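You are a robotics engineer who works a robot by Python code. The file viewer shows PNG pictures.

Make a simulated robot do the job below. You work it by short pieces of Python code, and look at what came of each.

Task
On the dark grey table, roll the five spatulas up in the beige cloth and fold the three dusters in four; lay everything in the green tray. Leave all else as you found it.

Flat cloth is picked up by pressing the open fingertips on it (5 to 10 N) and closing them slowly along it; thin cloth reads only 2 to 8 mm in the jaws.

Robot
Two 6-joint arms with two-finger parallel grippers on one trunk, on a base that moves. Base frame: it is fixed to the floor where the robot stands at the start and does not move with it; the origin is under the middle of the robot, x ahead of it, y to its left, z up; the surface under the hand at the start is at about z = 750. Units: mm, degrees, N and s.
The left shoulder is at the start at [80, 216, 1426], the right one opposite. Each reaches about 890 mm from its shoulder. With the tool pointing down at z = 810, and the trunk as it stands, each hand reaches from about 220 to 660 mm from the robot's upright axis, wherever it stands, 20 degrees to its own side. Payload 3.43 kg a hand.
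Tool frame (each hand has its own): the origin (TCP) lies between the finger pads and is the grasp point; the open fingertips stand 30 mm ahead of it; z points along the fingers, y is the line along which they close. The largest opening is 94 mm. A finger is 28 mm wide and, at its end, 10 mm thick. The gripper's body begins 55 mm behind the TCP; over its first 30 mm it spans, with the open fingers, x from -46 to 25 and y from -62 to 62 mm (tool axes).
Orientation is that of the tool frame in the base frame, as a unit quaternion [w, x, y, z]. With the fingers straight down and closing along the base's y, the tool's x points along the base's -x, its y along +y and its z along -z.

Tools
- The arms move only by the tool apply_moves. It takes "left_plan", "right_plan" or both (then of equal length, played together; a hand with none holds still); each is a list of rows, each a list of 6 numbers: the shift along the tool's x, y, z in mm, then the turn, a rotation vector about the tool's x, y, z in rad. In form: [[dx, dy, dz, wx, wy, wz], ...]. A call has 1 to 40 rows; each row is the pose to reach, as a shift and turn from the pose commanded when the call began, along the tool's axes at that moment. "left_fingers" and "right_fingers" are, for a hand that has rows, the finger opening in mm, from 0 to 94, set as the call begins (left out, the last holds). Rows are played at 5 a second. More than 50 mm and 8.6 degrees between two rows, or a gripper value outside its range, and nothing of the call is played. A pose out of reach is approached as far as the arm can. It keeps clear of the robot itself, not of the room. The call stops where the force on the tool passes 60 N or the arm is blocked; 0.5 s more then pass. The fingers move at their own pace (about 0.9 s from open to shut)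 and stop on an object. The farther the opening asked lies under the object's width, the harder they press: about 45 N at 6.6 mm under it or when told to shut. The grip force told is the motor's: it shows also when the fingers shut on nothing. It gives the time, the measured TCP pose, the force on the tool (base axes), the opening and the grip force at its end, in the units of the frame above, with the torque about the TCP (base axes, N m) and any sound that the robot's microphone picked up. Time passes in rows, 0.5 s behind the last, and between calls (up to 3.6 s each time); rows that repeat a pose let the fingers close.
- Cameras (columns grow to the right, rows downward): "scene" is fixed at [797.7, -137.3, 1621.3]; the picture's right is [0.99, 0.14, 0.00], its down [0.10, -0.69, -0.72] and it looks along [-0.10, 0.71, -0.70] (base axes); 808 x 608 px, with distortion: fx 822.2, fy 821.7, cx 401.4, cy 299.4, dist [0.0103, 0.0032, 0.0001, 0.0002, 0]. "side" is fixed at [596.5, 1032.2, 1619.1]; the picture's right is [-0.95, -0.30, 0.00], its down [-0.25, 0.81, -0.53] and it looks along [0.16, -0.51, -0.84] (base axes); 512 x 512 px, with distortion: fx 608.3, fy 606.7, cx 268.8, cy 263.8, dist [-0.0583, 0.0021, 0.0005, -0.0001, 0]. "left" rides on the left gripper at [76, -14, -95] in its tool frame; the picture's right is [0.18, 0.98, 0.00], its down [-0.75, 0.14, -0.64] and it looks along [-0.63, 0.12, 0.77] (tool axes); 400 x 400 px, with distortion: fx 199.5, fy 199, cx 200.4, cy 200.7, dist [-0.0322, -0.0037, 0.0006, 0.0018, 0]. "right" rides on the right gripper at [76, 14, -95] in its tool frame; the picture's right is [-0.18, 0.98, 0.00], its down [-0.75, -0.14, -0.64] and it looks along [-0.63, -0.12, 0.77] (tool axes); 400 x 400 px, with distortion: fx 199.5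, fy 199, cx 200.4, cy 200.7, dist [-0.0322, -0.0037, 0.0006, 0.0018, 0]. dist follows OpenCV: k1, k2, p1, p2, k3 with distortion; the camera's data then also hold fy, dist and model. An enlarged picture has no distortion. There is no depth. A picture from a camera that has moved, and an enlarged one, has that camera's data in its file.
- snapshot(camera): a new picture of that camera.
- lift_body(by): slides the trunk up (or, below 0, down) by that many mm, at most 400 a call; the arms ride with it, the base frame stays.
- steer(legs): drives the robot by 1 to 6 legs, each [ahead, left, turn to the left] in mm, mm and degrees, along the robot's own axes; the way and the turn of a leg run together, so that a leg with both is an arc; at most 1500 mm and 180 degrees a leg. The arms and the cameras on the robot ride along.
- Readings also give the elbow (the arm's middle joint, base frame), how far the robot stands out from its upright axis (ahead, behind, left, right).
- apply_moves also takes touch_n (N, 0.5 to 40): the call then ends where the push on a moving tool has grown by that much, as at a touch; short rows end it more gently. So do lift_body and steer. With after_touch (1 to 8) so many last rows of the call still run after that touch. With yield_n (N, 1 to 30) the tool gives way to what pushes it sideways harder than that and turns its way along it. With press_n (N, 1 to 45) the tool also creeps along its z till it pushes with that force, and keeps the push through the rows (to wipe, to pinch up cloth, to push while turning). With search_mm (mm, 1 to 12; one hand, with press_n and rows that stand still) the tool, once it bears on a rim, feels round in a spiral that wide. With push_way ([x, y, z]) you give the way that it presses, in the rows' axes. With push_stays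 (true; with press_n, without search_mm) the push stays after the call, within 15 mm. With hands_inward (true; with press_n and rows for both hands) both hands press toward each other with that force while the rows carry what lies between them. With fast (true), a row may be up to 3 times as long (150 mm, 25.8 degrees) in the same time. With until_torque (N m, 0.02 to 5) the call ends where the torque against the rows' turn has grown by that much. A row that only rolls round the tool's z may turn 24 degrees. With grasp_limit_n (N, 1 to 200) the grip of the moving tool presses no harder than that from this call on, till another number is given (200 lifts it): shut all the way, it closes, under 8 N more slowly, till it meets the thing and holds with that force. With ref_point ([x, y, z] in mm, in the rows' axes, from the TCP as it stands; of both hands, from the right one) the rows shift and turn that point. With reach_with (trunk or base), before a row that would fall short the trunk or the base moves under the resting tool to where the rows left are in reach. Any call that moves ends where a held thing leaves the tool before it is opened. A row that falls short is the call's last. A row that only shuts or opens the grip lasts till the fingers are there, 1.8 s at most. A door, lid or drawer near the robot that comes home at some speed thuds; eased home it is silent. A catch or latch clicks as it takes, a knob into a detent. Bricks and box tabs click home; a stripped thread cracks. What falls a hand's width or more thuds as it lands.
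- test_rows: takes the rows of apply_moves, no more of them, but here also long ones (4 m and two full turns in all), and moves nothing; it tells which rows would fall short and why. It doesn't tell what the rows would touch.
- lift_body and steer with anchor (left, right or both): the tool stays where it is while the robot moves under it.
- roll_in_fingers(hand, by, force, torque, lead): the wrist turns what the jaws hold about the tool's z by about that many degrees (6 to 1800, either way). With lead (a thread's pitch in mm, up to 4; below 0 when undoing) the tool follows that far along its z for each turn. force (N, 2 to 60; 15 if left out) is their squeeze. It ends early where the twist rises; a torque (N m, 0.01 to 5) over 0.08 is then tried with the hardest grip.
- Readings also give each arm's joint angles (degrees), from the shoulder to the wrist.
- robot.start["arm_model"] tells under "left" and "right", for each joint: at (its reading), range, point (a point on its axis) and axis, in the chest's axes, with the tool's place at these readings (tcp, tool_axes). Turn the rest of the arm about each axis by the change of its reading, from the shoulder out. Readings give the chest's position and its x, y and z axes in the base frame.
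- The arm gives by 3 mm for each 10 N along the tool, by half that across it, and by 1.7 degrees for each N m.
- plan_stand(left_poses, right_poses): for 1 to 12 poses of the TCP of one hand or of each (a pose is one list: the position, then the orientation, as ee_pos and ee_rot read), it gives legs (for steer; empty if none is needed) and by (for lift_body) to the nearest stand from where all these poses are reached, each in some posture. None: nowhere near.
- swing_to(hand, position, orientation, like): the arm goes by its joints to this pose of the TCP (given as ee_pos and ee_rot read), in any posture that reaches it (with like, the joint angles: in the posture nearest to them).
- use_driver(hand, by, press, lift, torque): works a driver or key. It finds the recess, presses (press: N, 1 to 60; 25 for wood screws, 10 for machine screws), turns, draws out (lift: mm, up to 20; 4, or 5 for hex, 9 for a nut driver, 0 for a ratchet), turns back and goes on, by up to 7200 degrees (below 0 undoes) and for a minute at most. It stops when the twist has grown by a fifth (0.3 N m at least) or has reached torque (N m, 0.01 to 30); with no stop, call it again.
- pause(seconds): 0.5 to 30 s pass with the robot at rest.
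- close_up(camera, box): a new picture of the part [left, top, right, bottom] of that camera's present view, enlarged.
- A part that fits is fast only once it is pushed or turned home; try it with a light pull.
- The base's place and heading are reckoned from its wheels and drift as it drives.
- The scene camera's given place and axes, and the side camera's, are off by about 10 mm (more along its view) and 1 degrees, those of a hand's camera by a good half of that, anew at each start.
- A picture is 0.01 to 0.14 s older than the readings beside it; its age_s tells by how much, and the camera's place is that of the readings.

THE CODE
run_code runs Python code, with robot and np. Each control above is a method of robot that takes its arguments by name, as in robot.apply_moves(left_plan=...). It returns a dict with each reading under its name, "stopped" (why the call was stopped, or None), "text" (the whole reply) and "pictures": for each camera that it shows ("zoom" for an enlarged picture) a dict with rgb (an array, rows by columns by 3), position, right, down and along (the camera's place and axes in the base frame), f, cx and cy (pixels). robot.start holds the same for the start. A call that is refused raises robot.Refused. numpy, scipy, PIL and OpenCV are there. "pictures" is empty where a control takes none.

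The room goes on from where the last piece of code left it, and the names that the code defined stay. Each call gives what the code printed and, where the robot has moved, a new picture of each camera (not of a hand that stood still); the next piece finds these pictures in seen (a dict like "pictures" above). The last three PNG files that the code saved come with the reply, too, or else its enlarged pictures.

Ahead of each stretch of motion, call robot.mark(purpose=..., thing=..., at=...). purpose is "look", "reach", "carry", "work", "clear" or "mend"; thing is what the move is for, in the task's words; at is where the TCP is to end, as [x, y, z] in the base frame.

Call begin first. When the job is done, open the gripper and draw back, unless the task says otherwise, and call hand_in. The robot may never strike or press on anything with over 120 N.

Request:
begin()

```text
The code runs in /workdir/runs/start0.
time_s: 0.0
left_ee_pos: [391.4, 466.6, 971.0]
left_ee_rot: [0.0, 0.0, 1.0, 0.0]
left_wrist_force: [0.0, 0.0, 0.0]
left_moment: [0.0, 0.0, 0.0]
left_grip_width: 94.1
left_grasp_force: 0.0
left_joint angles: [38.9, 9.5, 0.0, 105.6, 0.0, -115.1, -38.9]
left_elbow: [155.0, 276.0, 1075.0]
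right_ee_pos: [459.1, 39.3, 909.1]
right_ee_rot: [0.0, 0.0, 1.0, 0.0]
right_wrist_force: [0.0, 0.0, 0.0]
right_moment: [0.0, 0.0, 0.0]
right_grip_width: 94.1
right_grasp_force: 0.1
right_joint angles: [-33.9, 16.4, 0.0, 84.8, 0.0, -101.2, 33.9]
right_elbow: [194.0, -139.0, 1089.0]
trunk travel left (down, up): [-758.0, 82.0]
robot x, y, heading: [3.8, -2.7, -0.1]
stands out: [510.0, 380.0, 530.0, 380.0]
chest position: [0.3, 0.1, 1425.9]
chest axes: [[1.0, 0.0, -0.0002], [0.0, 1.0, -0.0001], [0.0002, 0.0001, 1.0]]
at 0 s; pictures: scene, right, left, side
```

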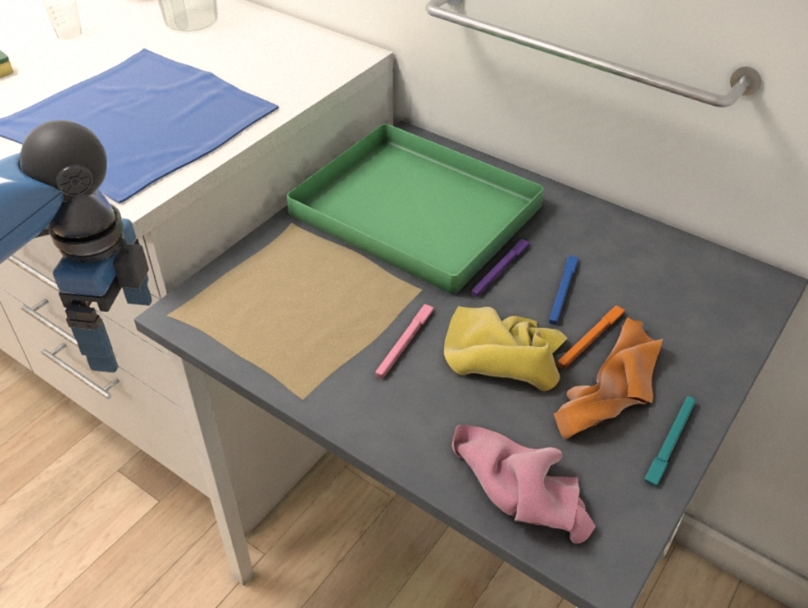

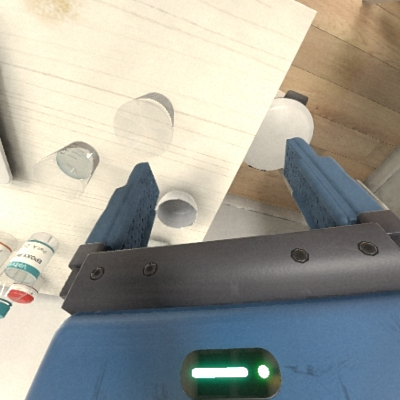

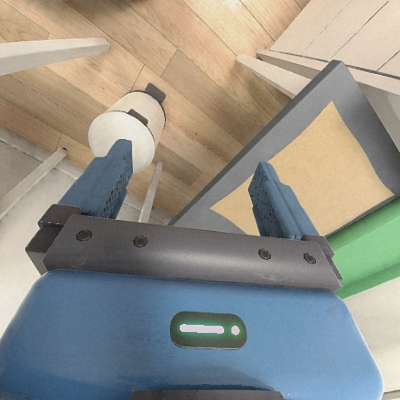

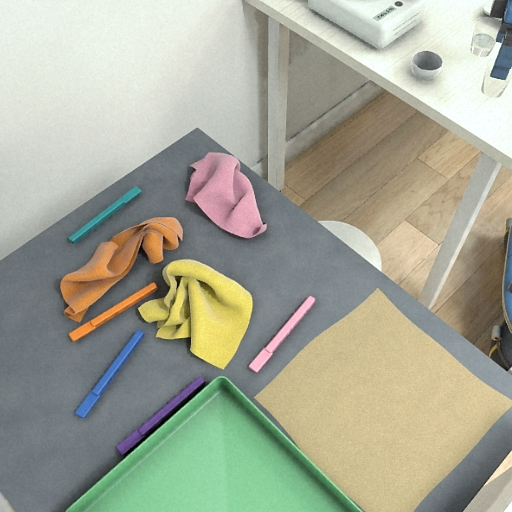

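```python
import numpy as np, cv2, json
from PIL import Image
s=robot.start
print(s.keys())
for k,v in s['pictures'].items():
    print(k,{kk:(vv if kk!='rgb' else vv.shape) for kk,vv in v.items()})
print(json.dumps(s['arm_model'],default=lambda x: np.array(x).tolist()))
print(s['text'])
z=robot.close_up(camera='scene',box=[420,220,720,560])
Image.fromarray(z['pictures']['zoom']['rgb']).save('a.png')
z=robot.close_up(camera='scene',box=[130,100,560,420])
Image.fromarray(z['pictures']['zoom']['rgb']).save('b.png')
z=robot.close_up(camera='side',box=[40,130,340,430])
Image.fromarray(z['pictures']['zoom']['rgb']).save('c.png')
print({kk:(vv if kk!='rgb' else vv.shape) for kk,vv in z['pictures']['zoom'].items()})
```

```text
dict_keys(['stopped', 'text', 'time_s', 'left_ee_pos', 'left_ee_rot', 'left_wrist_force', 'left_moment', 'left_grip_width', 'left_grasp_force', 'left_joint angles', 'left_elbow', 'right_ee_pos', 'right_ee_rot', 'right_wrist_force', 'right_moment', 'right_grip_width', 'right_grasp_force', 'right_joint angles', 'right_elbow', 'trunk travel left (down, up)', 'robot x, y, heading', 'stands out', 'chest position', 'chest axes', 'pictures', 'arm_model'])
scene {'position': array([ 797.7, -137.3, 1621.3]), 'right': array([0.99  , 0.1407, 0.    ]), 'down': array([ 0.0982, -0.6911, -0.716 ]), 'along': array([-0.1008,  0.7089, -0.6981]), 'f': 822.2, 'cx': 401.4, 'cy': 299.4, 'fy': 821.7, 'dist': array([0.0103, 0.0032, 0.0001, 0.0002, 0.    ]), 'model': 'radial', 'age_s': 0.032, 'rgb': (608, 808, 3)}
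right {'position': array([ 381.8,   53.9, 1003.2]), 'right': array([1.832e-01, 9.831e-01, 6.000e-04]), 'down': array([ 0.754 , -0.1408,  0.6417]), 'along': array([ 0.6308, -0.1171, -0.767 ]), 'f': 199.5, 'cx': 200.4, 'cy': 200.7, 'fy': 199.0, 'dist': array([-0.0322, -0.0037,  0.0006,  0.0018,  0.    ]), 'model': 'radial', 'age_s': 0.026, 'rgb': (400, 400, 3)}
left {'position': array([ 314.8,  451.8, 1066.2]), 'right': array([-0.1851,  0.9828,  0.0011]), 'down': array([0.754 , 0.1412, 0.6415]), 'along': array([ 0.6303,  0.1196, -0.7671]), 'f': 199.5, 'cx': 200.4, 'cy': 200.7, 'fy': 199.0, 'dist': array([-0.0322, -0.0037,  0.0006,  0.0018,  0.    ]), 'model': 'radial', 'age_s': 0.037, 'rgb': (400, 400, 3)}
side {'position': array([ 596.5, 1032.2, 1619.1]), 'right': array([-0.9549, -0.2971,  0.    ]), 'down': array([-0.251 ,  0.8068, -0.5348]), 'along': array([ 0.1589, -0.5106, -0.845 ]), 'f': 608.3, 'cx': 268.8, 'cy': 263.8, 'fy': 606.7, 'dist': array([-0.0583,  0.0021,  0.0005, -0.0001,  0.    ]), 'model': 'radial', 'age_s': 0.018, 'rgb': (512, 512, 3)}
{"left": {"at": [38.88, 9.53, 0.0, 105.63, 0.0, -115.15, -38.86], "range": [[-107.0, 107.0], [-66.0, 124.0], [0.0, 0.0], [2.0, 147.0], [-164.0, 164.0], [-115.0, 115.0], [-172.0, 172.0]], "point": [[79.7, 215.5, 102.1], [79.7, 215.5, 0.2], [93.8, 226.8, -107.0], [154.9, 276.1, -351.0], [238.8, 343.7, -341.3], [390.9, 466.4, -249.4], [391.0, 466.4, -319.4]], "axis": [[-0.0002, -0.0001, 1.0], [0.6277, -0.7785, 0.0], [0.0, 0.0, 0.0], [0.6277, -0.7785, 0.0], [-0.7045, -0.5681, -0.4254], [0.6277, -0.7785, 0.0001], [-0.0005, -0.0003, 1.0]], "slides": [false, false, false, false, false, false, false], "tcp": [391.0, 466.5, -454.4], "tool_axes": [[-1.0, -0.0003, -0.0005], [-0.0003, 1.0, 0.0003], [0.0005, 0.0003, -1.0]]}, "right": {"at":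 [-33.93, 16.4, 0.0, 84.82, -0.02, -101.19, 33.9], "range": [[-107.0, 107.0], [-66.0, 124.0], [0.0, 0.0], [2.0, 147.0], [-164.0, 164.0], [-115.0, 115.0], [-172.0, 172.0]], "point": [[79.7, -215.8, 102.1], [79.7, -215.8, 0.2], [105.2, -198.6, -104.1], [194.1, -138.8, -337.0], [282.8, -79.2, -353.5], [458.6, 39.1, -311.5], [458.6, 39.1, -381.5]], "axis": [[0.0002, 0.0001, -1.0], [0.5581, -0.8297, 0.0], [0.0, 0.0, 0.0], [0.5581, -0.8297, 0.0], [0.8139, 0.5475, 0.1947], [0.5581, -0.8298, 0.0004], [0.0008, 0.0001, -1.0]], "slides": [false, false, false, false, false, false, false], "tcp": [458.7, 39.1, -516.5], "tool_axes": [[-1.0, -0.0003, -0.0008], [-0.0003, 1.0, 0.0001], [0.0008, 0.0001, -1.0]]}}
time_s: 0.0
left_ee_pos: [391.4, 466.6, 971.0]
left_ee_rot: [0.0, 0.0, 1.0, 0.0]
left_wrist_force: [0.0, 0.0, 0.0]
left_moment: [0.0, 0.0, 0.0]
left_grip_width: 94.1
left_grasp_force: 0.0
left_joint angles: [38.9, 9.5, 0.0, 105.6, 0.0, -115.1, -38.9]
left_elbow: [155.0, 276.0, 1075.0]
right_ee_pos: [459.1, 39.3, 909.1]
right_ee_rot: [0.0, 0.0, 1.0, 0.0]
right_wrist_force: [0.0, 0.0, 0.0]
right_moment: [0.0, 0.0, 0.0]
right_grip_width: 94.1
right_grasp_force: 0.1
right_joint angles: [-33.9, 16.4, 0.0, 84.8, 0.0, -101.2, 33.9]
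right_elbow: [194.0, -139.0, 1089.0]
trunk travel left (down, up): [-758.0, 82.0]
robot x, y, heading: [3.8, -2.7, -0.1]
stands out: [510.0, 380.0, 530.0, 380.0]
chest position: [0.3, 0.1, 1425.9]
chest axes: [[1.0, 0.0, -0.0002], [0.0, 1.0, -0.0001], [0.0002, 0.0001, 1.0]]
{'position': array([ 596.5, 1032.2, 1619.1]), 'right': array([-0.9549, -0.2971,  0.    ]), 'down': array([-0.251 ,  0.8068, -0.5348]), 'along': array([ 0.1589, -0.5106, -0.845 ]), 'f': 1023.0, 'cx': 390.5, 'cy': 228.2, 'age_s': 0.018, 'rgb': (512, 512, 3)}
at 0 s; pictures: a.png, b.png, c.png
```

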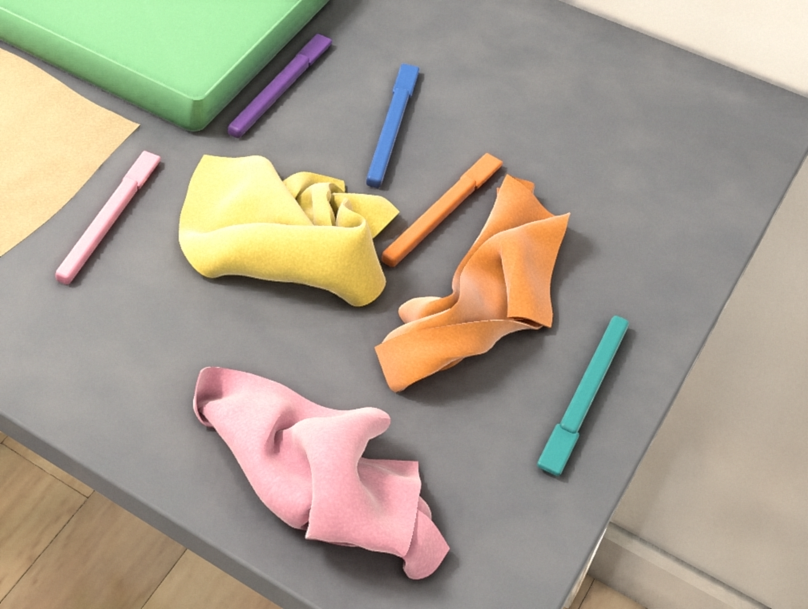

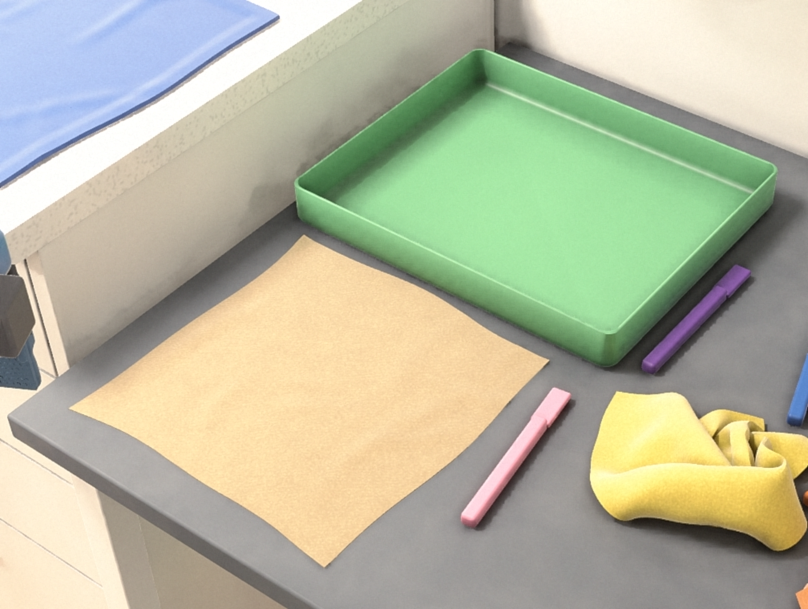

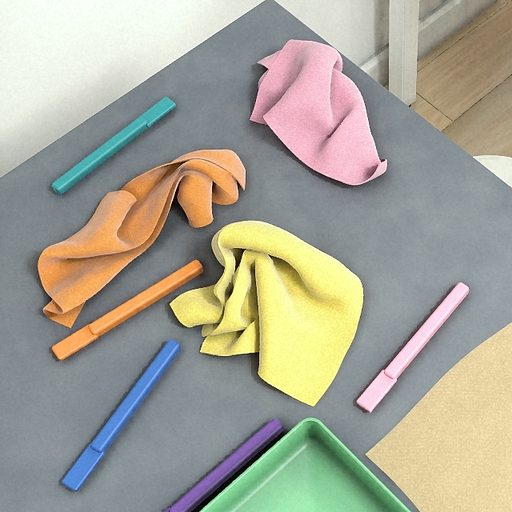

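```python
def ray(c,uv):
    uv=np.array(uv,float).reshape(-1,1,2)
    K=np.array([[c['f'],0,c['cx']],[0,c.get('fy',c['f']),c['cy']],[0,0,1]])
    d=c.get('dist',None)
    n=cv2.undistortPoints(uv,K,np.array(d,float) if d is not None else None).reshape(-1,2)
    R=np.stack([c['right'],c['down'],c['along']],1)
    v=(R@np.c_[n,np.ones(len(n))].T).T
    return v/np.linalg.norm(v,axis=1,keepdims=True)
def onz(c,uv,z):
    v=ray(c,uv);p=np.array(c['position'])
    t=(z-p[2])/v[:,2]
    return p+v*t[:,None]
def proj(c,P):
    P=np.array(P,float).reshape(-1,3)
    R=np.stack([c['right'],c['down'],c['along']],0)
    q=(P-c['position'])@R.T
    x=q[:,0]/q[:,2];y=q[:,1]/q[:,2]
    d=c.get('dist',None)
    if d is not None:
        k1,k2,p1,p2,k3=d
        r2=x*x+y*y
        rad=1+k1*r2+k2*r2*r2+k3*r2**3
        x,y=x*rad+2*p1*x*y+p2*(r2+2*x*x), y*rad+p1*(r2+2*y*y)+2*p2*x*y
    return np.c_[c['f']*x+c['cx'],c.get('fy',c['f'])*y+c['cy']]
def tri(obs):
    A=np.zeros((3,3));b=np.zeros(3);L=[]
    for c,uv in obs:
        v=ray(c,uv)[0];M=np.eye(3)-np.outer(v,v);A+=M;b+=M@c['position'];L.append((M,c['position']))
    p=np.linalg.solve(A,b)
    return p,[round(float(np.linalg.norm(M@(p-o))),1) for M,o in L]
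np.set_printoptions(precision=1,suppress=True,linewidth=160)
S=s['pictures']['scene'];D=s['pictures']['side'];L0=s['pictures']['left'];R0=s['pictures']['right']
pairs={'clothNearRight':((303,398.5),(379,288.5)),'clothFarRight':((422,290),(254.5,398)),'clothNearLeft':((168,316),(513,404)),
'pinkhandle':((380,375),(312,299)),'pinkblade':((430,307),(254,370)),'tealhandle':((692,399),(70,240)),'tealblade':((651,482),(139,190)),
'blueh':((555,321),(140,333)),'blueb':((573,258),(80,414)),'trayc':((454,277),(221,377)),'orh':((564,364),(154,286)),'orb':((620,309),(72,337))}
for k,(a,b) in pairs.items():
    print(k,*tri([(S,a),(D,b)]))
```

```text
clothNearRight [573.7 516.8 778.3] [1.1, 1.1]
clothFarRight [704.9 747.3 774.5] [1.9, 1.9]
clothNearLeft [344.4 644.9 770.4] [0.1, 0.1]
pinkhandle [669.1 568.4 781.3] [0.6, 0.6]
pinkblade [719.8 708.3 779. ] [0.3, 0.3]
tealhandle [1079.3  583.   786.5] [4.5, 4.5]
tealblade [1016.   448.2  784. ] [2.3, 2.3]
blueh [901.7 703.7 781.5] [2.5, 2.5]
blueb [930.1 846.7 780.9] [4.6, 4.6]
trayc [753.1 744.  810.6] [3.5, 3.5]
orh [913.6 621.5 783.4] [2.0, 2.0]
orb [995.9 741.6 782.5] [4.3, 4.3]
at 0 s; pictures: none, as the robot has not moved
```

```python
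def topmap(c,x0,x1,y0,y1,z,res=1.0,grid=100,T=None):
    xs=np.arange(x0,x1,res);ys=np.arange(y1,y0,-res)
    X,Y=np.meshgrid(xs,ys)
    P=np.c_[X.ravel(),Y.ravel(),np.full(X.size,z)]
    if T is not None: P=T(P)
    uv=proj(c,P).astype(np.float32)
    beh=((P-c['position'])@c['along'])<=0
    uv[beh]=-10
    im=cv2.remap(c['rgb'],uv[:,0].reshape(X.shape),uv[:,1].reshape(X.shape),cv2.INTER_CUBIC)
    im=np.ascontiguousarray(im)
    if grid:
        ov=im.copy()
        for x in np.arange(np.ceil(x0/grid)*grid,x1,grid):
            u=int(round((x-x0)/res));cv2.line(ov,(u,0),(u,im.shape[0]),(255,255,255),1);cv2.putText(im,str(int(x)),(u+2,12),0,0.4,(255,0,0),1);cv2.putText(ov,str(int(x)),(u+2,12),0,0.4,(255,0,0),1)
        for y in np.arange(np.ceil(y0/grid)*grid,y1,grid):
            v=int(round((y1-y)/res));cv2.line(ov,(0,v),(im.shape[1],v),(255,255,255),1);cv2.putText(im,str(int(y)),(2,v-2),0,0.4,(255,0,0),1);cv2.putText(ov,str(int(y)),(2,v-2),0,0.4,(255,0,0),1)
        im=cv2.addWeighted(im,0.7,ov,0.3,0)
    return im
Image.fromarray(topmap(S,200,1400,150,1300,772,1.25)).save('a.png')
Image.fromarray(topmap(D,200,1400,150,1300,772,1.25)).save('b.png')
Image.fromarray(topmap(D,-200,1400,-300,1300,750,1.8)).save('c.png')
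print(onz(S,[(135,321),(400,120),(808,282),(635,608),(600,608)],772))
print(onz(D,[(197,127),(0,262),(512,395)],772))
```

```text
[[ 301.7  627.1  772. ]
 [ 603.5 1209.9  772. ]
 [1276.8  848.7  772. ]
 [ 988.   293.3  772. ]
 [ 951.1  288.   772. ]]
[[ 981.4  262.1  772. ]
 [1185.6  650.2  772. ]
 [ 347.8  632.1  772. ]]
at 0 s; pictures: a.png, b.png, c.png
```

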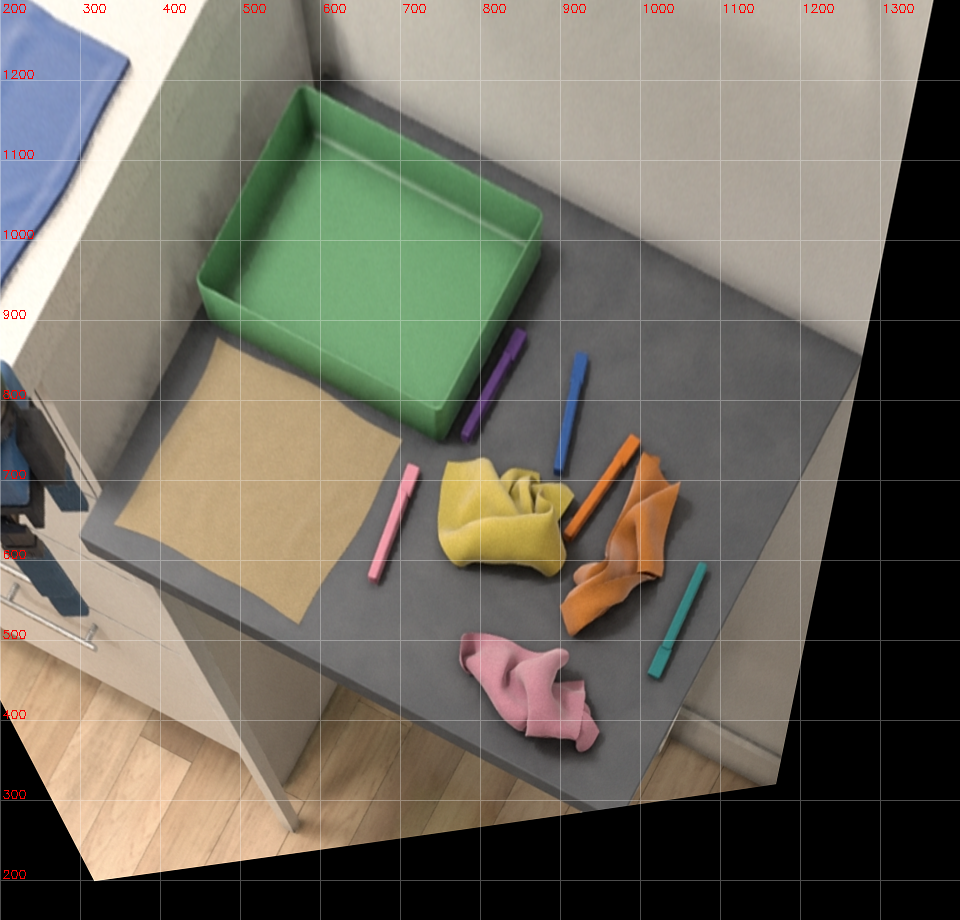

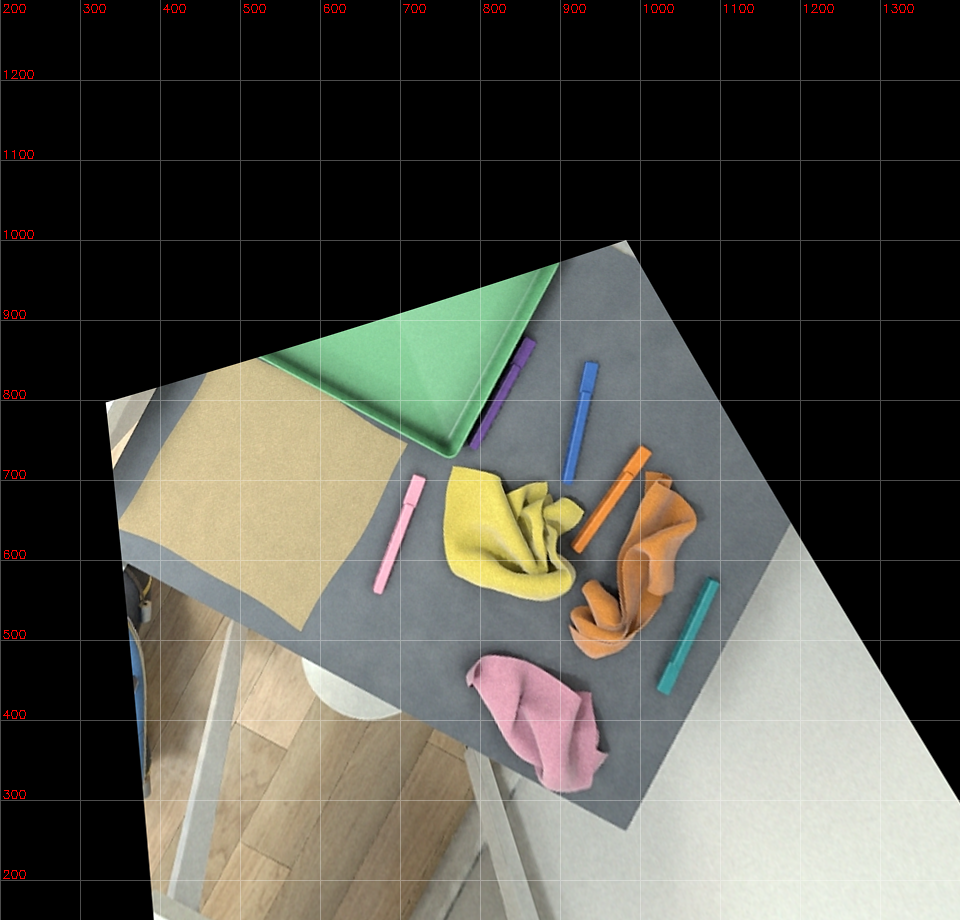

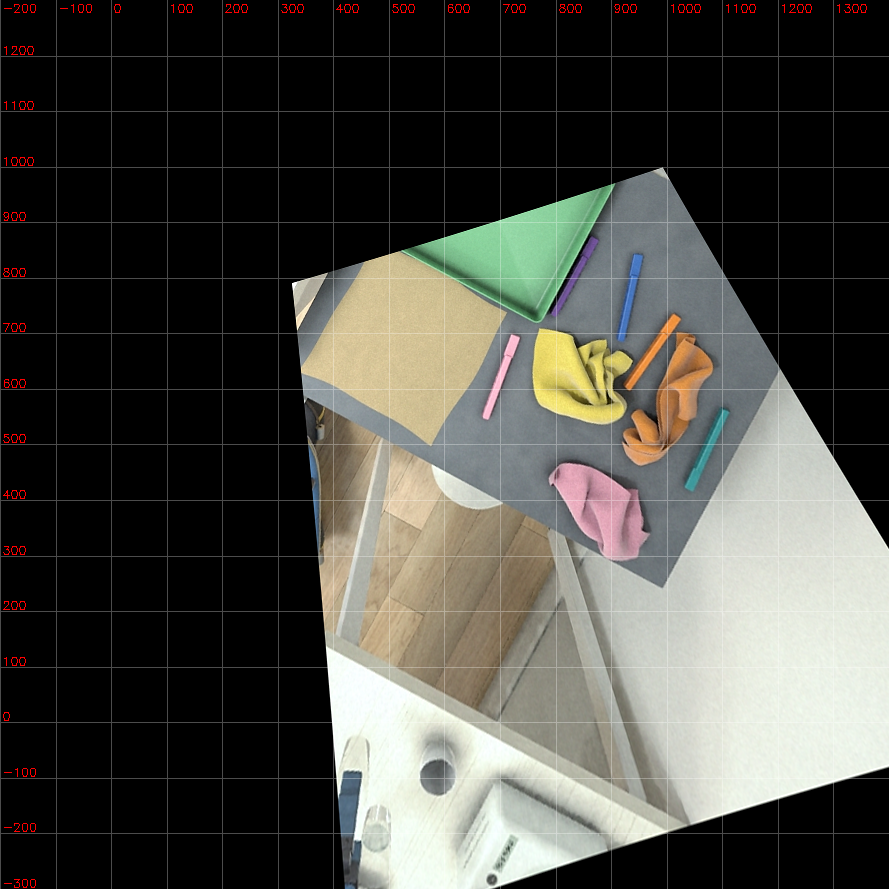

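```python
def big(im,k): return cv2.resize(im,None,fx=k,fy=k,interpolation=cv2.INTER_CUBIC)
Image.fromarray(big(L0['rgb'],2.4)).save('a.png')
Image.fromarray(big(R0['rgb'],2.4)).save('b.png')
z=robot.close_up(camera='side',box=[232,0,512,400])
Image.fromarray(big(z['pictures']['zoom']['rgb'],1.8)).save('c.png')
```

```text
at 0 s; pictures: a.png, b.png, c.png
```

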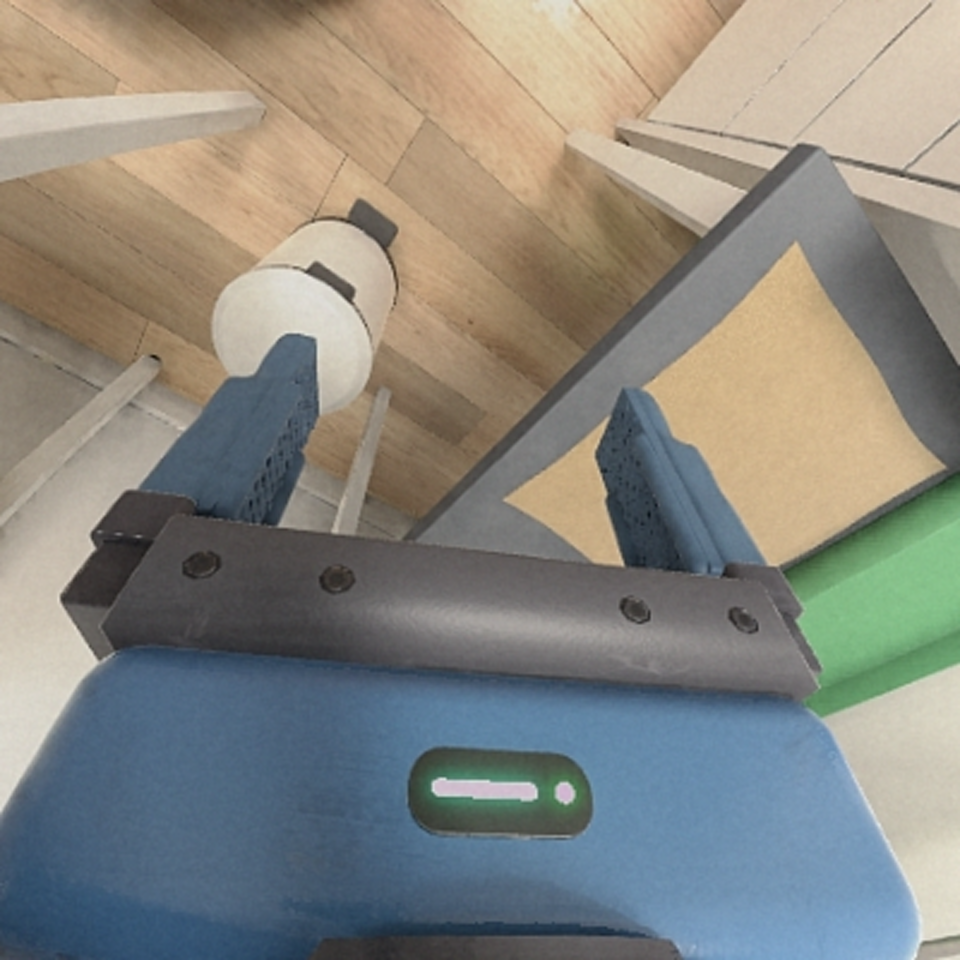

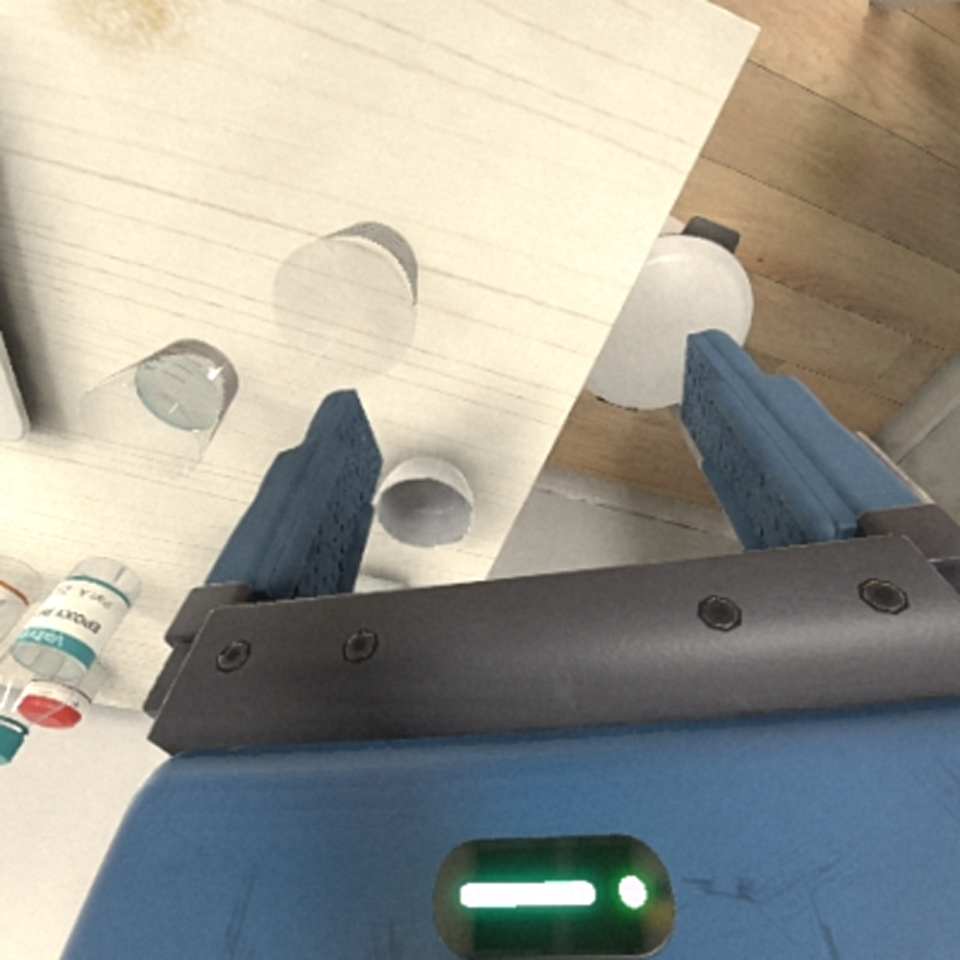

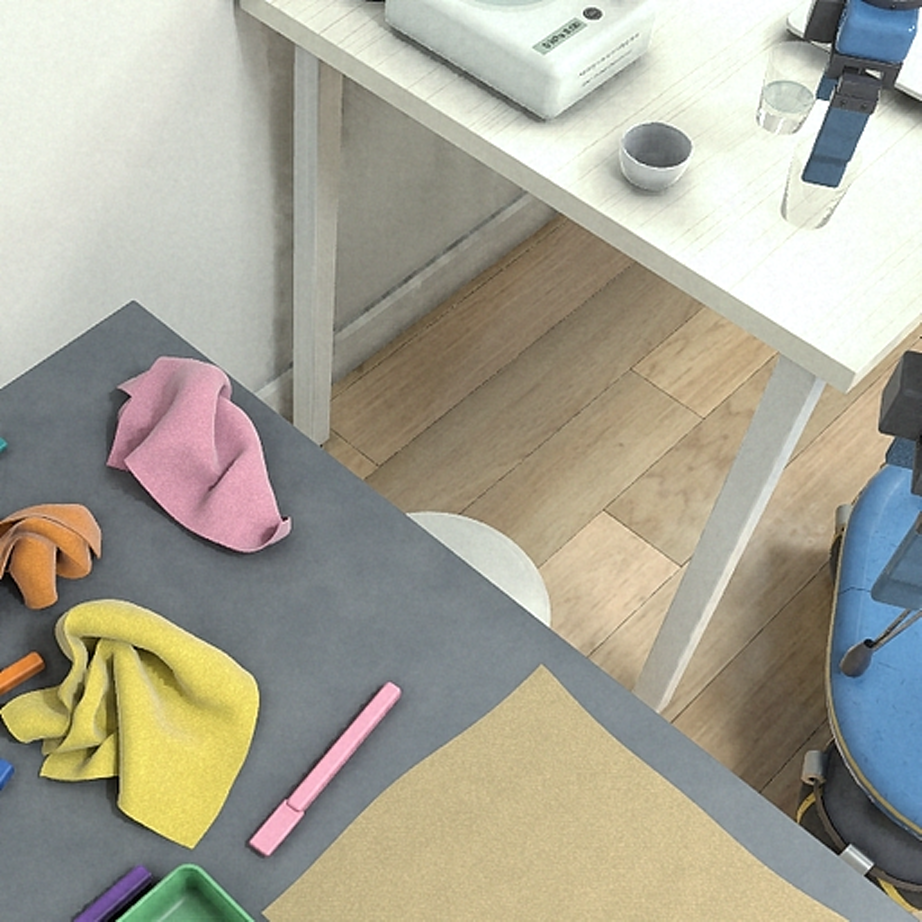

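```python
Zc=z['pictures']['zoom']
TH=np.radians(-28.2);O=np.array([301.7,627.1])
eu=np.array([np.cos(TH),np.sin(TH)]);ev=np.array([-np.sin(TH),np.cos(TH)])
def uvof(P):
    P=np.array(P,float).reshape(-1,np.array(P).shape[-1])
    q=P[:,:2]-O
    return np.c_[q@eu,q@ev,P[:,2:]]
def xy(P):
    P=np.array(P,float).reshape(-1,np.array(P).shape[-1])
    return np.c_[O+P[:,:1]*eu+P[:,1:2]*ev,P[:,2:]]
k=2.4
for n,p,zz in [('whiteleg',(262,112),0),('whiteleg far',(156,365),0),('greyleg FL',(568,145),0),('grey leg FR',(386,392),0),('counter corner',(618,130),100),('bin pedal',(370,215),20),('binlid',(292,340),280),('bin base',(345,275),0),('counterfront',(745,0),100)]:
    P=onz(L0,np.array(p)/k,zz);print(n,P,uvof(P))
print('white corner',tri([(R0,np.array((760,28))/k),(Zc,np.array((855,372))/1.8)]))
print('binlid',tri([(R0,np.array((668,320))/k),(L0,np.array((292,340))/k)]))
for n,p,zz in [('whiteleg',(662,712),0),('whiteleg far',(322,445),0),('white corner',(855,372),750),('base',(828,680),250),('base',(845,530),250),('base',(880,810),250),('basefoot',(800,815),50),('basefoot',(880,885),50),('basefoot',(835,550),50)]:
    P=onz(Zc,np.array(p)/1.8,zz);print(n,P,uvof(P),np.hypot(P[0,0],P[0,1]))
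P=onz(S,[(244,583)],0);print('grey leg',P,uvof(P))
print('robot',uvof([[0,0]]))
print(uvof(onz(S,[(135,321),(400,120),(808,282),(635,608),(600,608)],772)),uvof(onz(D,[(197,127),(0,262),(512,395)],772)))
T=lambda P: xy(P)
Image.fromarray(topmap(L0,-700,1000,-1200,700,0,2,T=T) if False else np.zeros((4,4,3),np.uint8)).save('x.png')
def tmap(c,u0,u1,v0,v1,z,res=1.0,grid=50):
    xs=np.arange(u0,u1,res);ys=np.arange(v1,v0,-res)
    X,Y=np.meshgrid(xs,ys)
    P=xy(np.c_[X.ravel(),Y.ravel(),np.full(X.size,z)])
    uv=proj(c,P).astype(np.float32)
    q=(P-c['position'])
    cs=(q@c['along'])/np.linalg.norm(q,axis=1)
    uv[cs<0.5]=-10
    im=np.ascontiguousarray(cv2.remap(c['rgb'],uv[:,0].reshape(X.shape),uv[:,1].reshape(X.shape),cv2.INTER_CUBIC))
    if grid:
        ov=im.copy()
        for x in np.arange(np.ceil(u0/grid)*grid,u1,grid):
            u=int(round((x-u0)/res));cv2.line(ov,(u,0),(u,im.shape[0]),(255,255,255),1)
        for y in np.arange(np.ceil(v0/grid)*grid,v1,grid):
            v=int(round((v1-y)/res));cv2.line(ov,(0,v),(im.shape[1],v),(255,255,255),1)
        im=cv2.addWeighted(im,0.75,ov,0.25,0)
        for x in np.arange(np.ceil(u0/grid)*grid,u1,grid):
            u=int(round((x-u0)/res));cv2.putText(im,str(int(x)),(u+2,12),0,0.4,(255,0,0),1)
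        for y in np.arange(np.ceil(v0/grid)*grid,v1,grid):
            v=int(round((v1-y)/res));cv2.putText(im,str(int(y)),(2,v-2),0,0.4,(255,0,0),1)
    return im
Image.fromarray(tmap(L0,-700,1100,-1000,700,0,2,100)).save('a.png')
Image.fromarray(tmap(S,-100,850,-100,750,772,1,50)).save('b.png')
Image.fromarray(tmap(D,-100,850,-100,750,772,1,50)).save('c.png')
```

```text
whiteleg [[409.6  69.    0. ]] [[ 358.8 -440.8    0. ]]
whiteleg far [[ 969.9 -235.5    0. ]] [[ 996.5 -444.4    0. ]]
greyleg FL [[361.7 624.8   0. ]] [[54.  26.3  0. ]]
grey leg FR [[945.1 328.5   0. ]] [[708.1  40.9   0. ]]
counter corner [[321.  683.5 100. ]] [[ -9.6  58.8 100. ]]
bin pedal [[543.  274.1  20. ]] [[ 379.5 -197.1   20. ]]
binlid [[706.4 193.8 280. ]] [[ 561.4 -190.6  280. ]]
bin base [[674.5 223.2   0. ]] [[ 519.4 -179.8    0. ]]
counterfront [[126.8 810.9 100. ]] [[-241.    79.3  100. ]]
white corner (array([382.1, 158.2, 766.8]), [2.4, 2.4])
binlid (array([639.9, 240.2, 422.4]), [4.0, 4.0])
whiteleg [[386.   62.8   0. ]] [[ 341.  -457.5    0. ]] 391.1030282648025
whiteleg far [[ 950.  -239.4    0. ]] [[ 980.8 -457.2    0. ]] 979.7399729268741
white corner [[380.3 140.9 750. ]] [[ 299.  -391.4  750. ]] 405.5434987323715
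base [[243.8 114.8 250. ]] [[ 191.1 -478.8  250. ]] 269.50729350254755
base [[ 244.8 -105.7  250. ]] [[ 296.1 -672.7  250. ]] 266.59961496880504
base [[174.2 261.9 250. ]] [[  60.2 -382.1  250. ]] 314.5337549705157
basefoot [[206.5 185.6  50. ]] [[ 124.7 -434.1   50. ]] 277.612984825712
basefoot [[104.8 249.1  50. ]] [[   5.1 -426.2   50. ]] 270.26500477875544
basefoot [[ 203.5 -232.9   50. ]] [[ 319.9 -804.4   50. ]] 309.3152055988331
grey leg [[358.  624.4   0. ]] [[50.9 24.3  0. ]]
robot [[  30.4 -695.2]]
[[ -0.   -0.  772. ]
 [ -9.4 656.2 772. ]
 [754.6 656.1 772. ]
 [762.6  30.1 772. ]
 [732.6   8.  772. ]] [[771.4  -0.5 772. ]
 [768.1 438.1 772. ]
 [ 38.2  26.2 772. ]]
at 0 s; pictures: a.png, b.png, c.png
```

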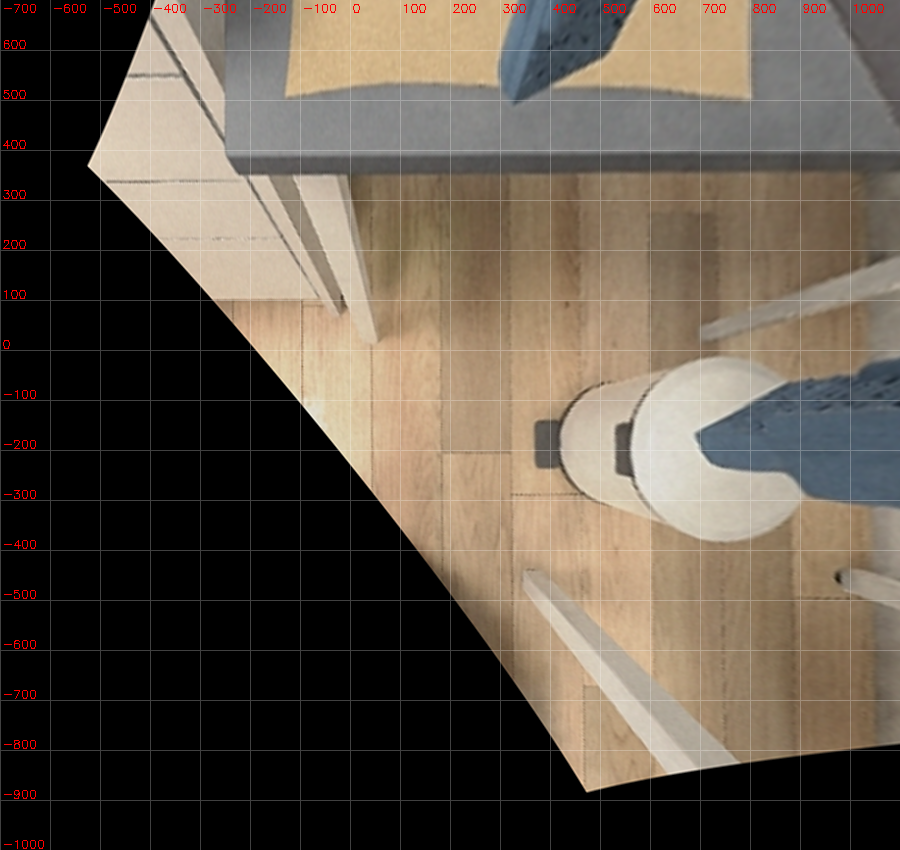

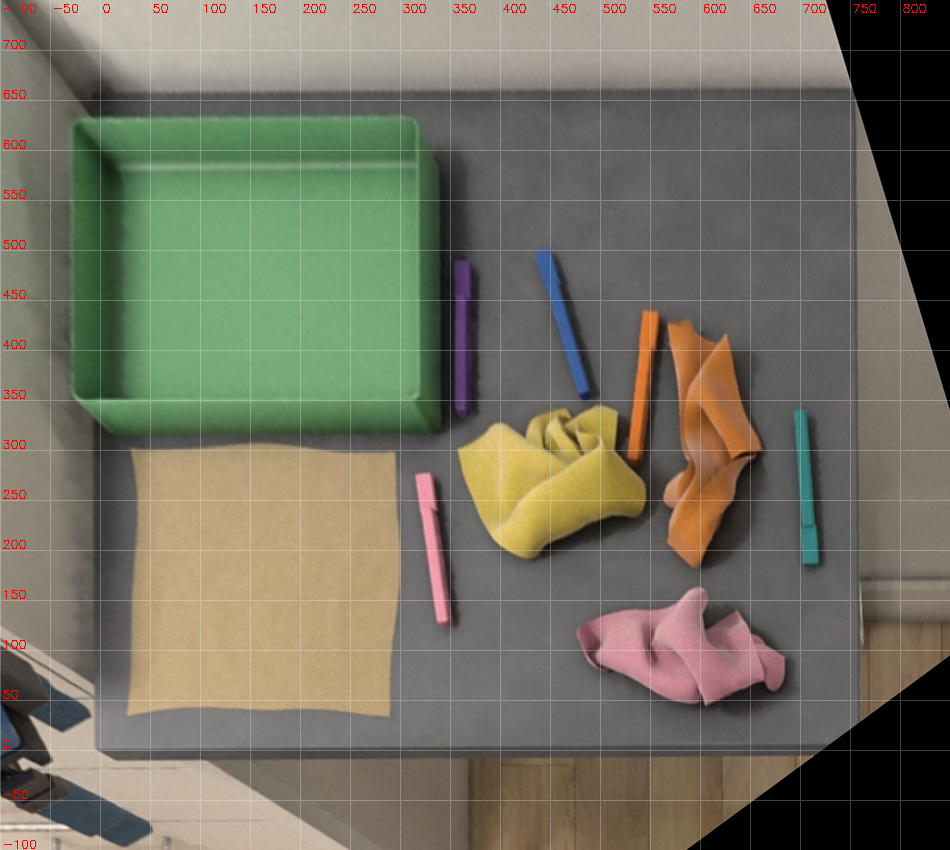

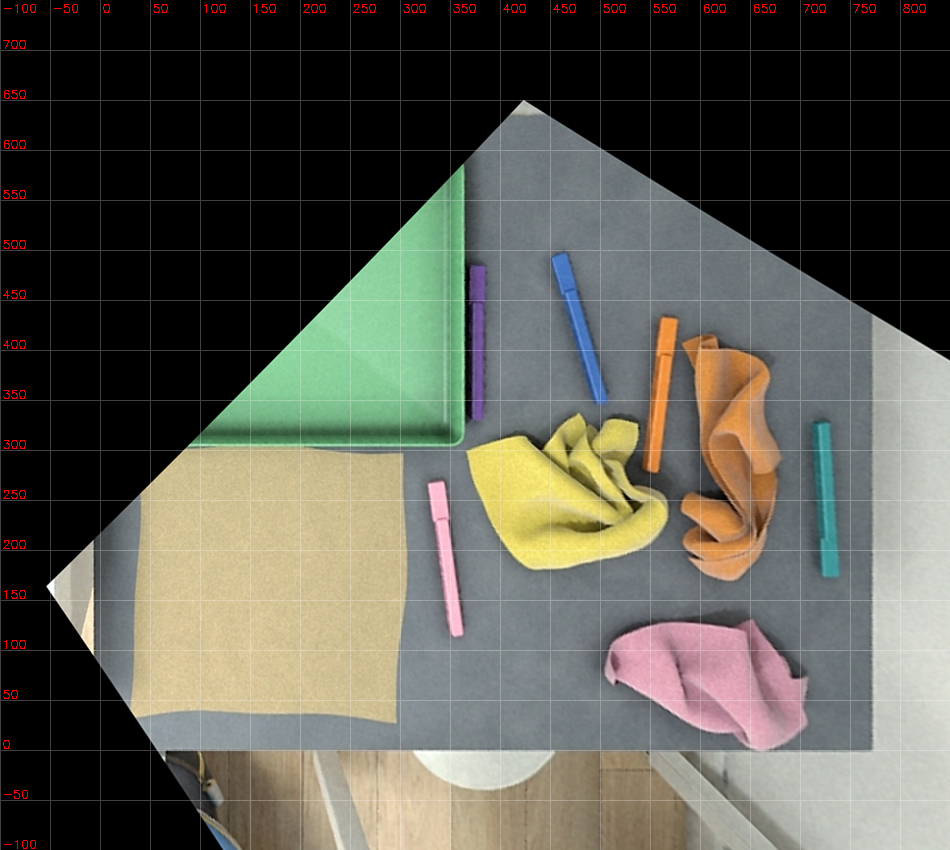

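```python
def zoom(cam,box,name=None,k=1):
    z=robot.close_up(camera=cam,box=[int(b) for b in box])['pictures']['zoom']
    if name: Image.fromarray(big(z['rgb'],k) if k!=1 else z['rgb']).save(name)
    return z
Za=zoom('scene',[420,210,600,345],'a.png')
Zb=zoom('side',[90,340,260,510],'b.png',1.6)
Zc2=zoom('scene',[0,20,420,440],'c.png')
for Z in (Za,Zb,Zc2): print(Z['rgb'].shape,Z['f'],Z['cx'],Z['cy'])
```

```text
(609, 808, 3) 3693.7 -83.6 402.9
(512, 512, 3) 1790.2 535.7 -225.1
(609, 808, 3) 1192.8 598.8 405.1
at 0 s; pictures: a.png, b.png, c.png
```

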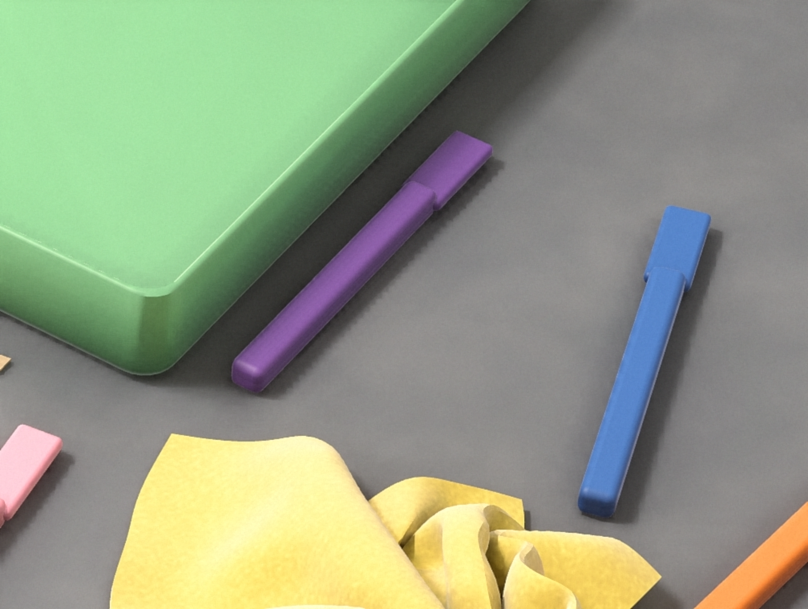

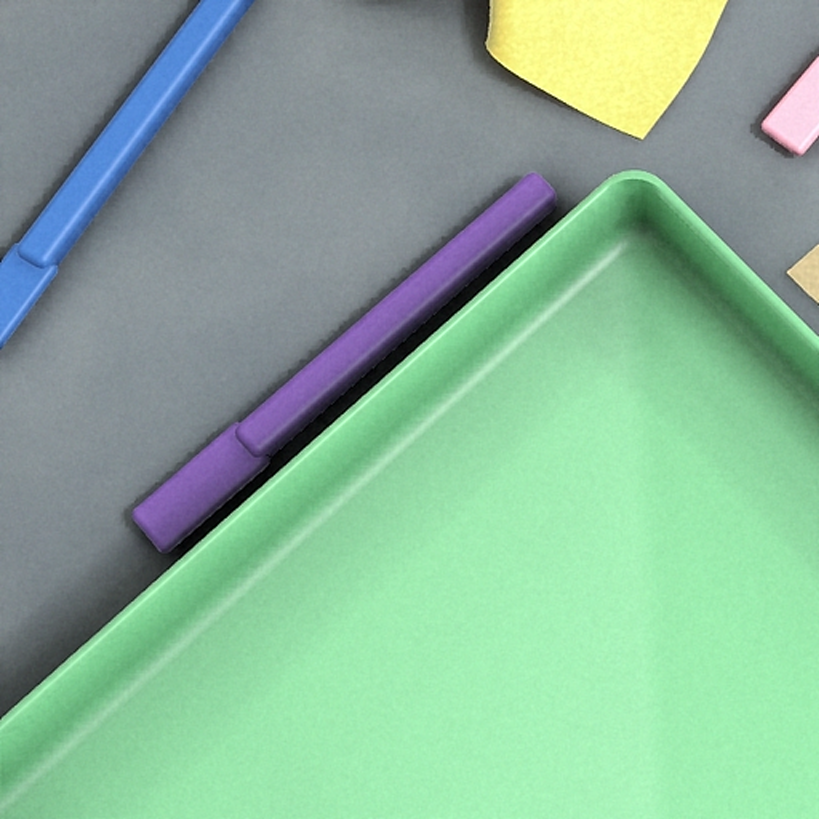

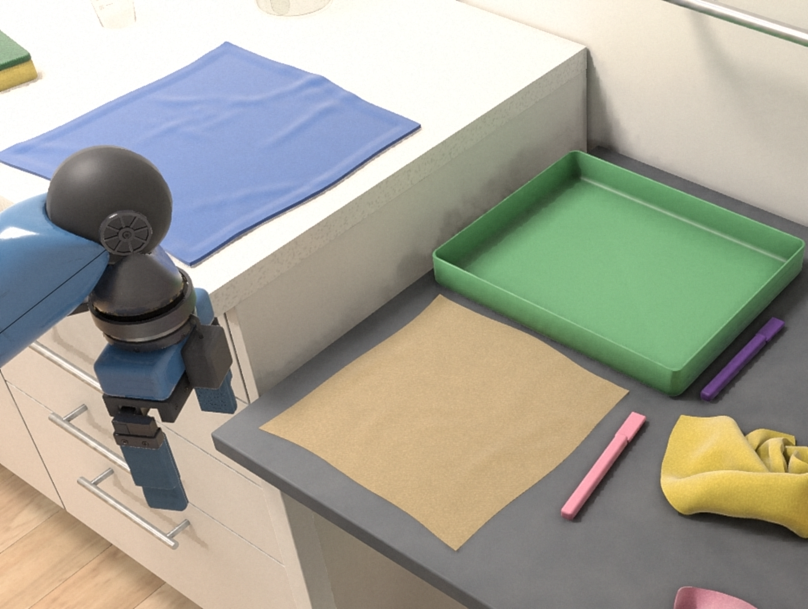

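```python
def onv(c,uv,v0):
    r=ray(c,uv);p=np.array(c['position'])
    t=(v0-(p[:2]-O)@ev)/(r[:,:2]@ev)
    return uvof(p+r*t[:,None])
print('counter back corner',onv(Zc2,[(586,46)],657))
hz=onv(Zc2,[(586,46)],657)[0,2]
print('counter edge',uvof(onz(Zc2,[(212,292),(400,170),(0,195)],hz)))
print('bar mounts',onv(S,[(746,82),(455,4)],657))
print('bar',onv(S,[(722,100),(435,9)],590))
print('tray bottom',uvof(onz(Za,[(170,368),(350,190),(520,10),(0,312),(130,374)],770)))
print('purple',uvof(onz(Za,[(235,362),(262,376),(458,131),(492,147),(412,182),(437,193)],782)))
print('blue',uvof(onz(Za,[(580,490),(615,496),(668,206),(711,214),(650,266),(686,272)],782)))
from scipy.spatial.transform import Rotation as Rot
from scipy.optimize import least_squares
AM=s['arm_model']
def fk(hand,q):
    m=AM[hand];pts=np.array(m['point'],float);ax=np.array(m['axis'],float)
    R=np.eye(3);t=np.zeros(3);out=[]
    for i in range(7):
        out.append(R@pts[i]+t)
        if i==2: continue
        a=ax[i]/np.linalg.norm(ax[i])
        Ri=Rot.from_rotvec(a*np.radians(q[i]-m['at'][i])).as_matrix()
        t=R@(pts[i]-Ri@pts[i])+t;R=R@Ri
    return R@np.array(m['tcp'])+t,R@np.array(m['tool_axes']).T,np.array(out)
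def ik(hand,p,Rm,q0=None):
    m=AM[hand];idx=[0,1,3,4,5,6]
    lo=np.array([m['range'][i][0] for i in idx]);hi=np.array([m['range'][i][1] for i in idx])
    q0=np.array(m['at'] if q0 is None else q0,float)
    def f(x):
        q=np.zeros(7);q[idx]=x
        P,R,_=fk(hand,q)
        return np.r_[P-p,200*Rot.from_matrix(R@Rm.T).as_rotvec()]
    r=least_squares(f,np.clip(q0[idx],lo+0.1,hi-0.1),bounds=(lo,hi))
    q=np.zeros(7);q[idx]=r.x
    return q,np.linalg.norm(r.fun)
print(fk('left',AM['left']['at'])[:2])
# reach with tool down vs chest height
Rd=np.diag([-1.,1,-1])
for zc in [1426,1350,1300,1250,1200,1150]:
    ok=[]
    for d in range(100,720,20):
        q,e=ik('right',np.array([80+d,-216,802-zc]),Rd,[0,20,0,60,0,-80,0])
        if e<1: ok.append((d,int(fk('right',q)[2][3][2]+zc)))
    print(zc,ok[0],ok[len(ok)//2],ok[-1],min(o[1] for o in ok))
```

```text
counter back corner [[-26.4 657.  906.6]]
counter edge [[ -23.2   58.1  906.6]
 [ -22.4  317.   906.6]
 [-327.8   34.4  906.6]]
bar mounts [[ 577.5  657.  1047.5]
 [ 101.5  657.  1030. ]]
bar [[ 568.9  590.  1048.9]
 [ 107.6  590.  1048.2]]
tray bottom [[339.8 328.  770. ]
 [340.8 440.8 770. ]
 [338.4 565.  770. ]
 [278.2 316.8 770. ]
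 [330.7 317.7 770. ]]
purple [[361.9 332.2 782. ]
 [372.7 331.8 782. ]
 [361.3 477.9 782. ]
 [375.3 477.5 782. ]
 [362.4 444.7 782. ]
 [372.3 444.8 782. ]]
blue [[482.2 347.4 782. ]
 [492.5 351.6 782. ]
 [439.9 486.  782. ]
 [453.8 491.  782. ]
 [449.6 455.  782. ]
 [460.8 459.5 782. ]]
(array([ 391. ,  466.5, -454.4]), array([[-1., -0.,  0.],
       [-0.,  1.,  0.],
       [-0.,  0., -1.]]))
1426 (100, 1120) (320, 1061) (540, 1196) 1061
1350 (100, 1056) (340, 986) (580, 1117) 985
1300 (100, 1009) (360, 939) (600, 1077) 935
1250 (120, 940) (500, 938) (640, 1120) 905
1200 (520, 907) (580, 950) (640, 1028) 907
1150 (580, 911) (620, 951) (660, 1021) 911
at 0 s; pictures: none, as the robot has not moved
```

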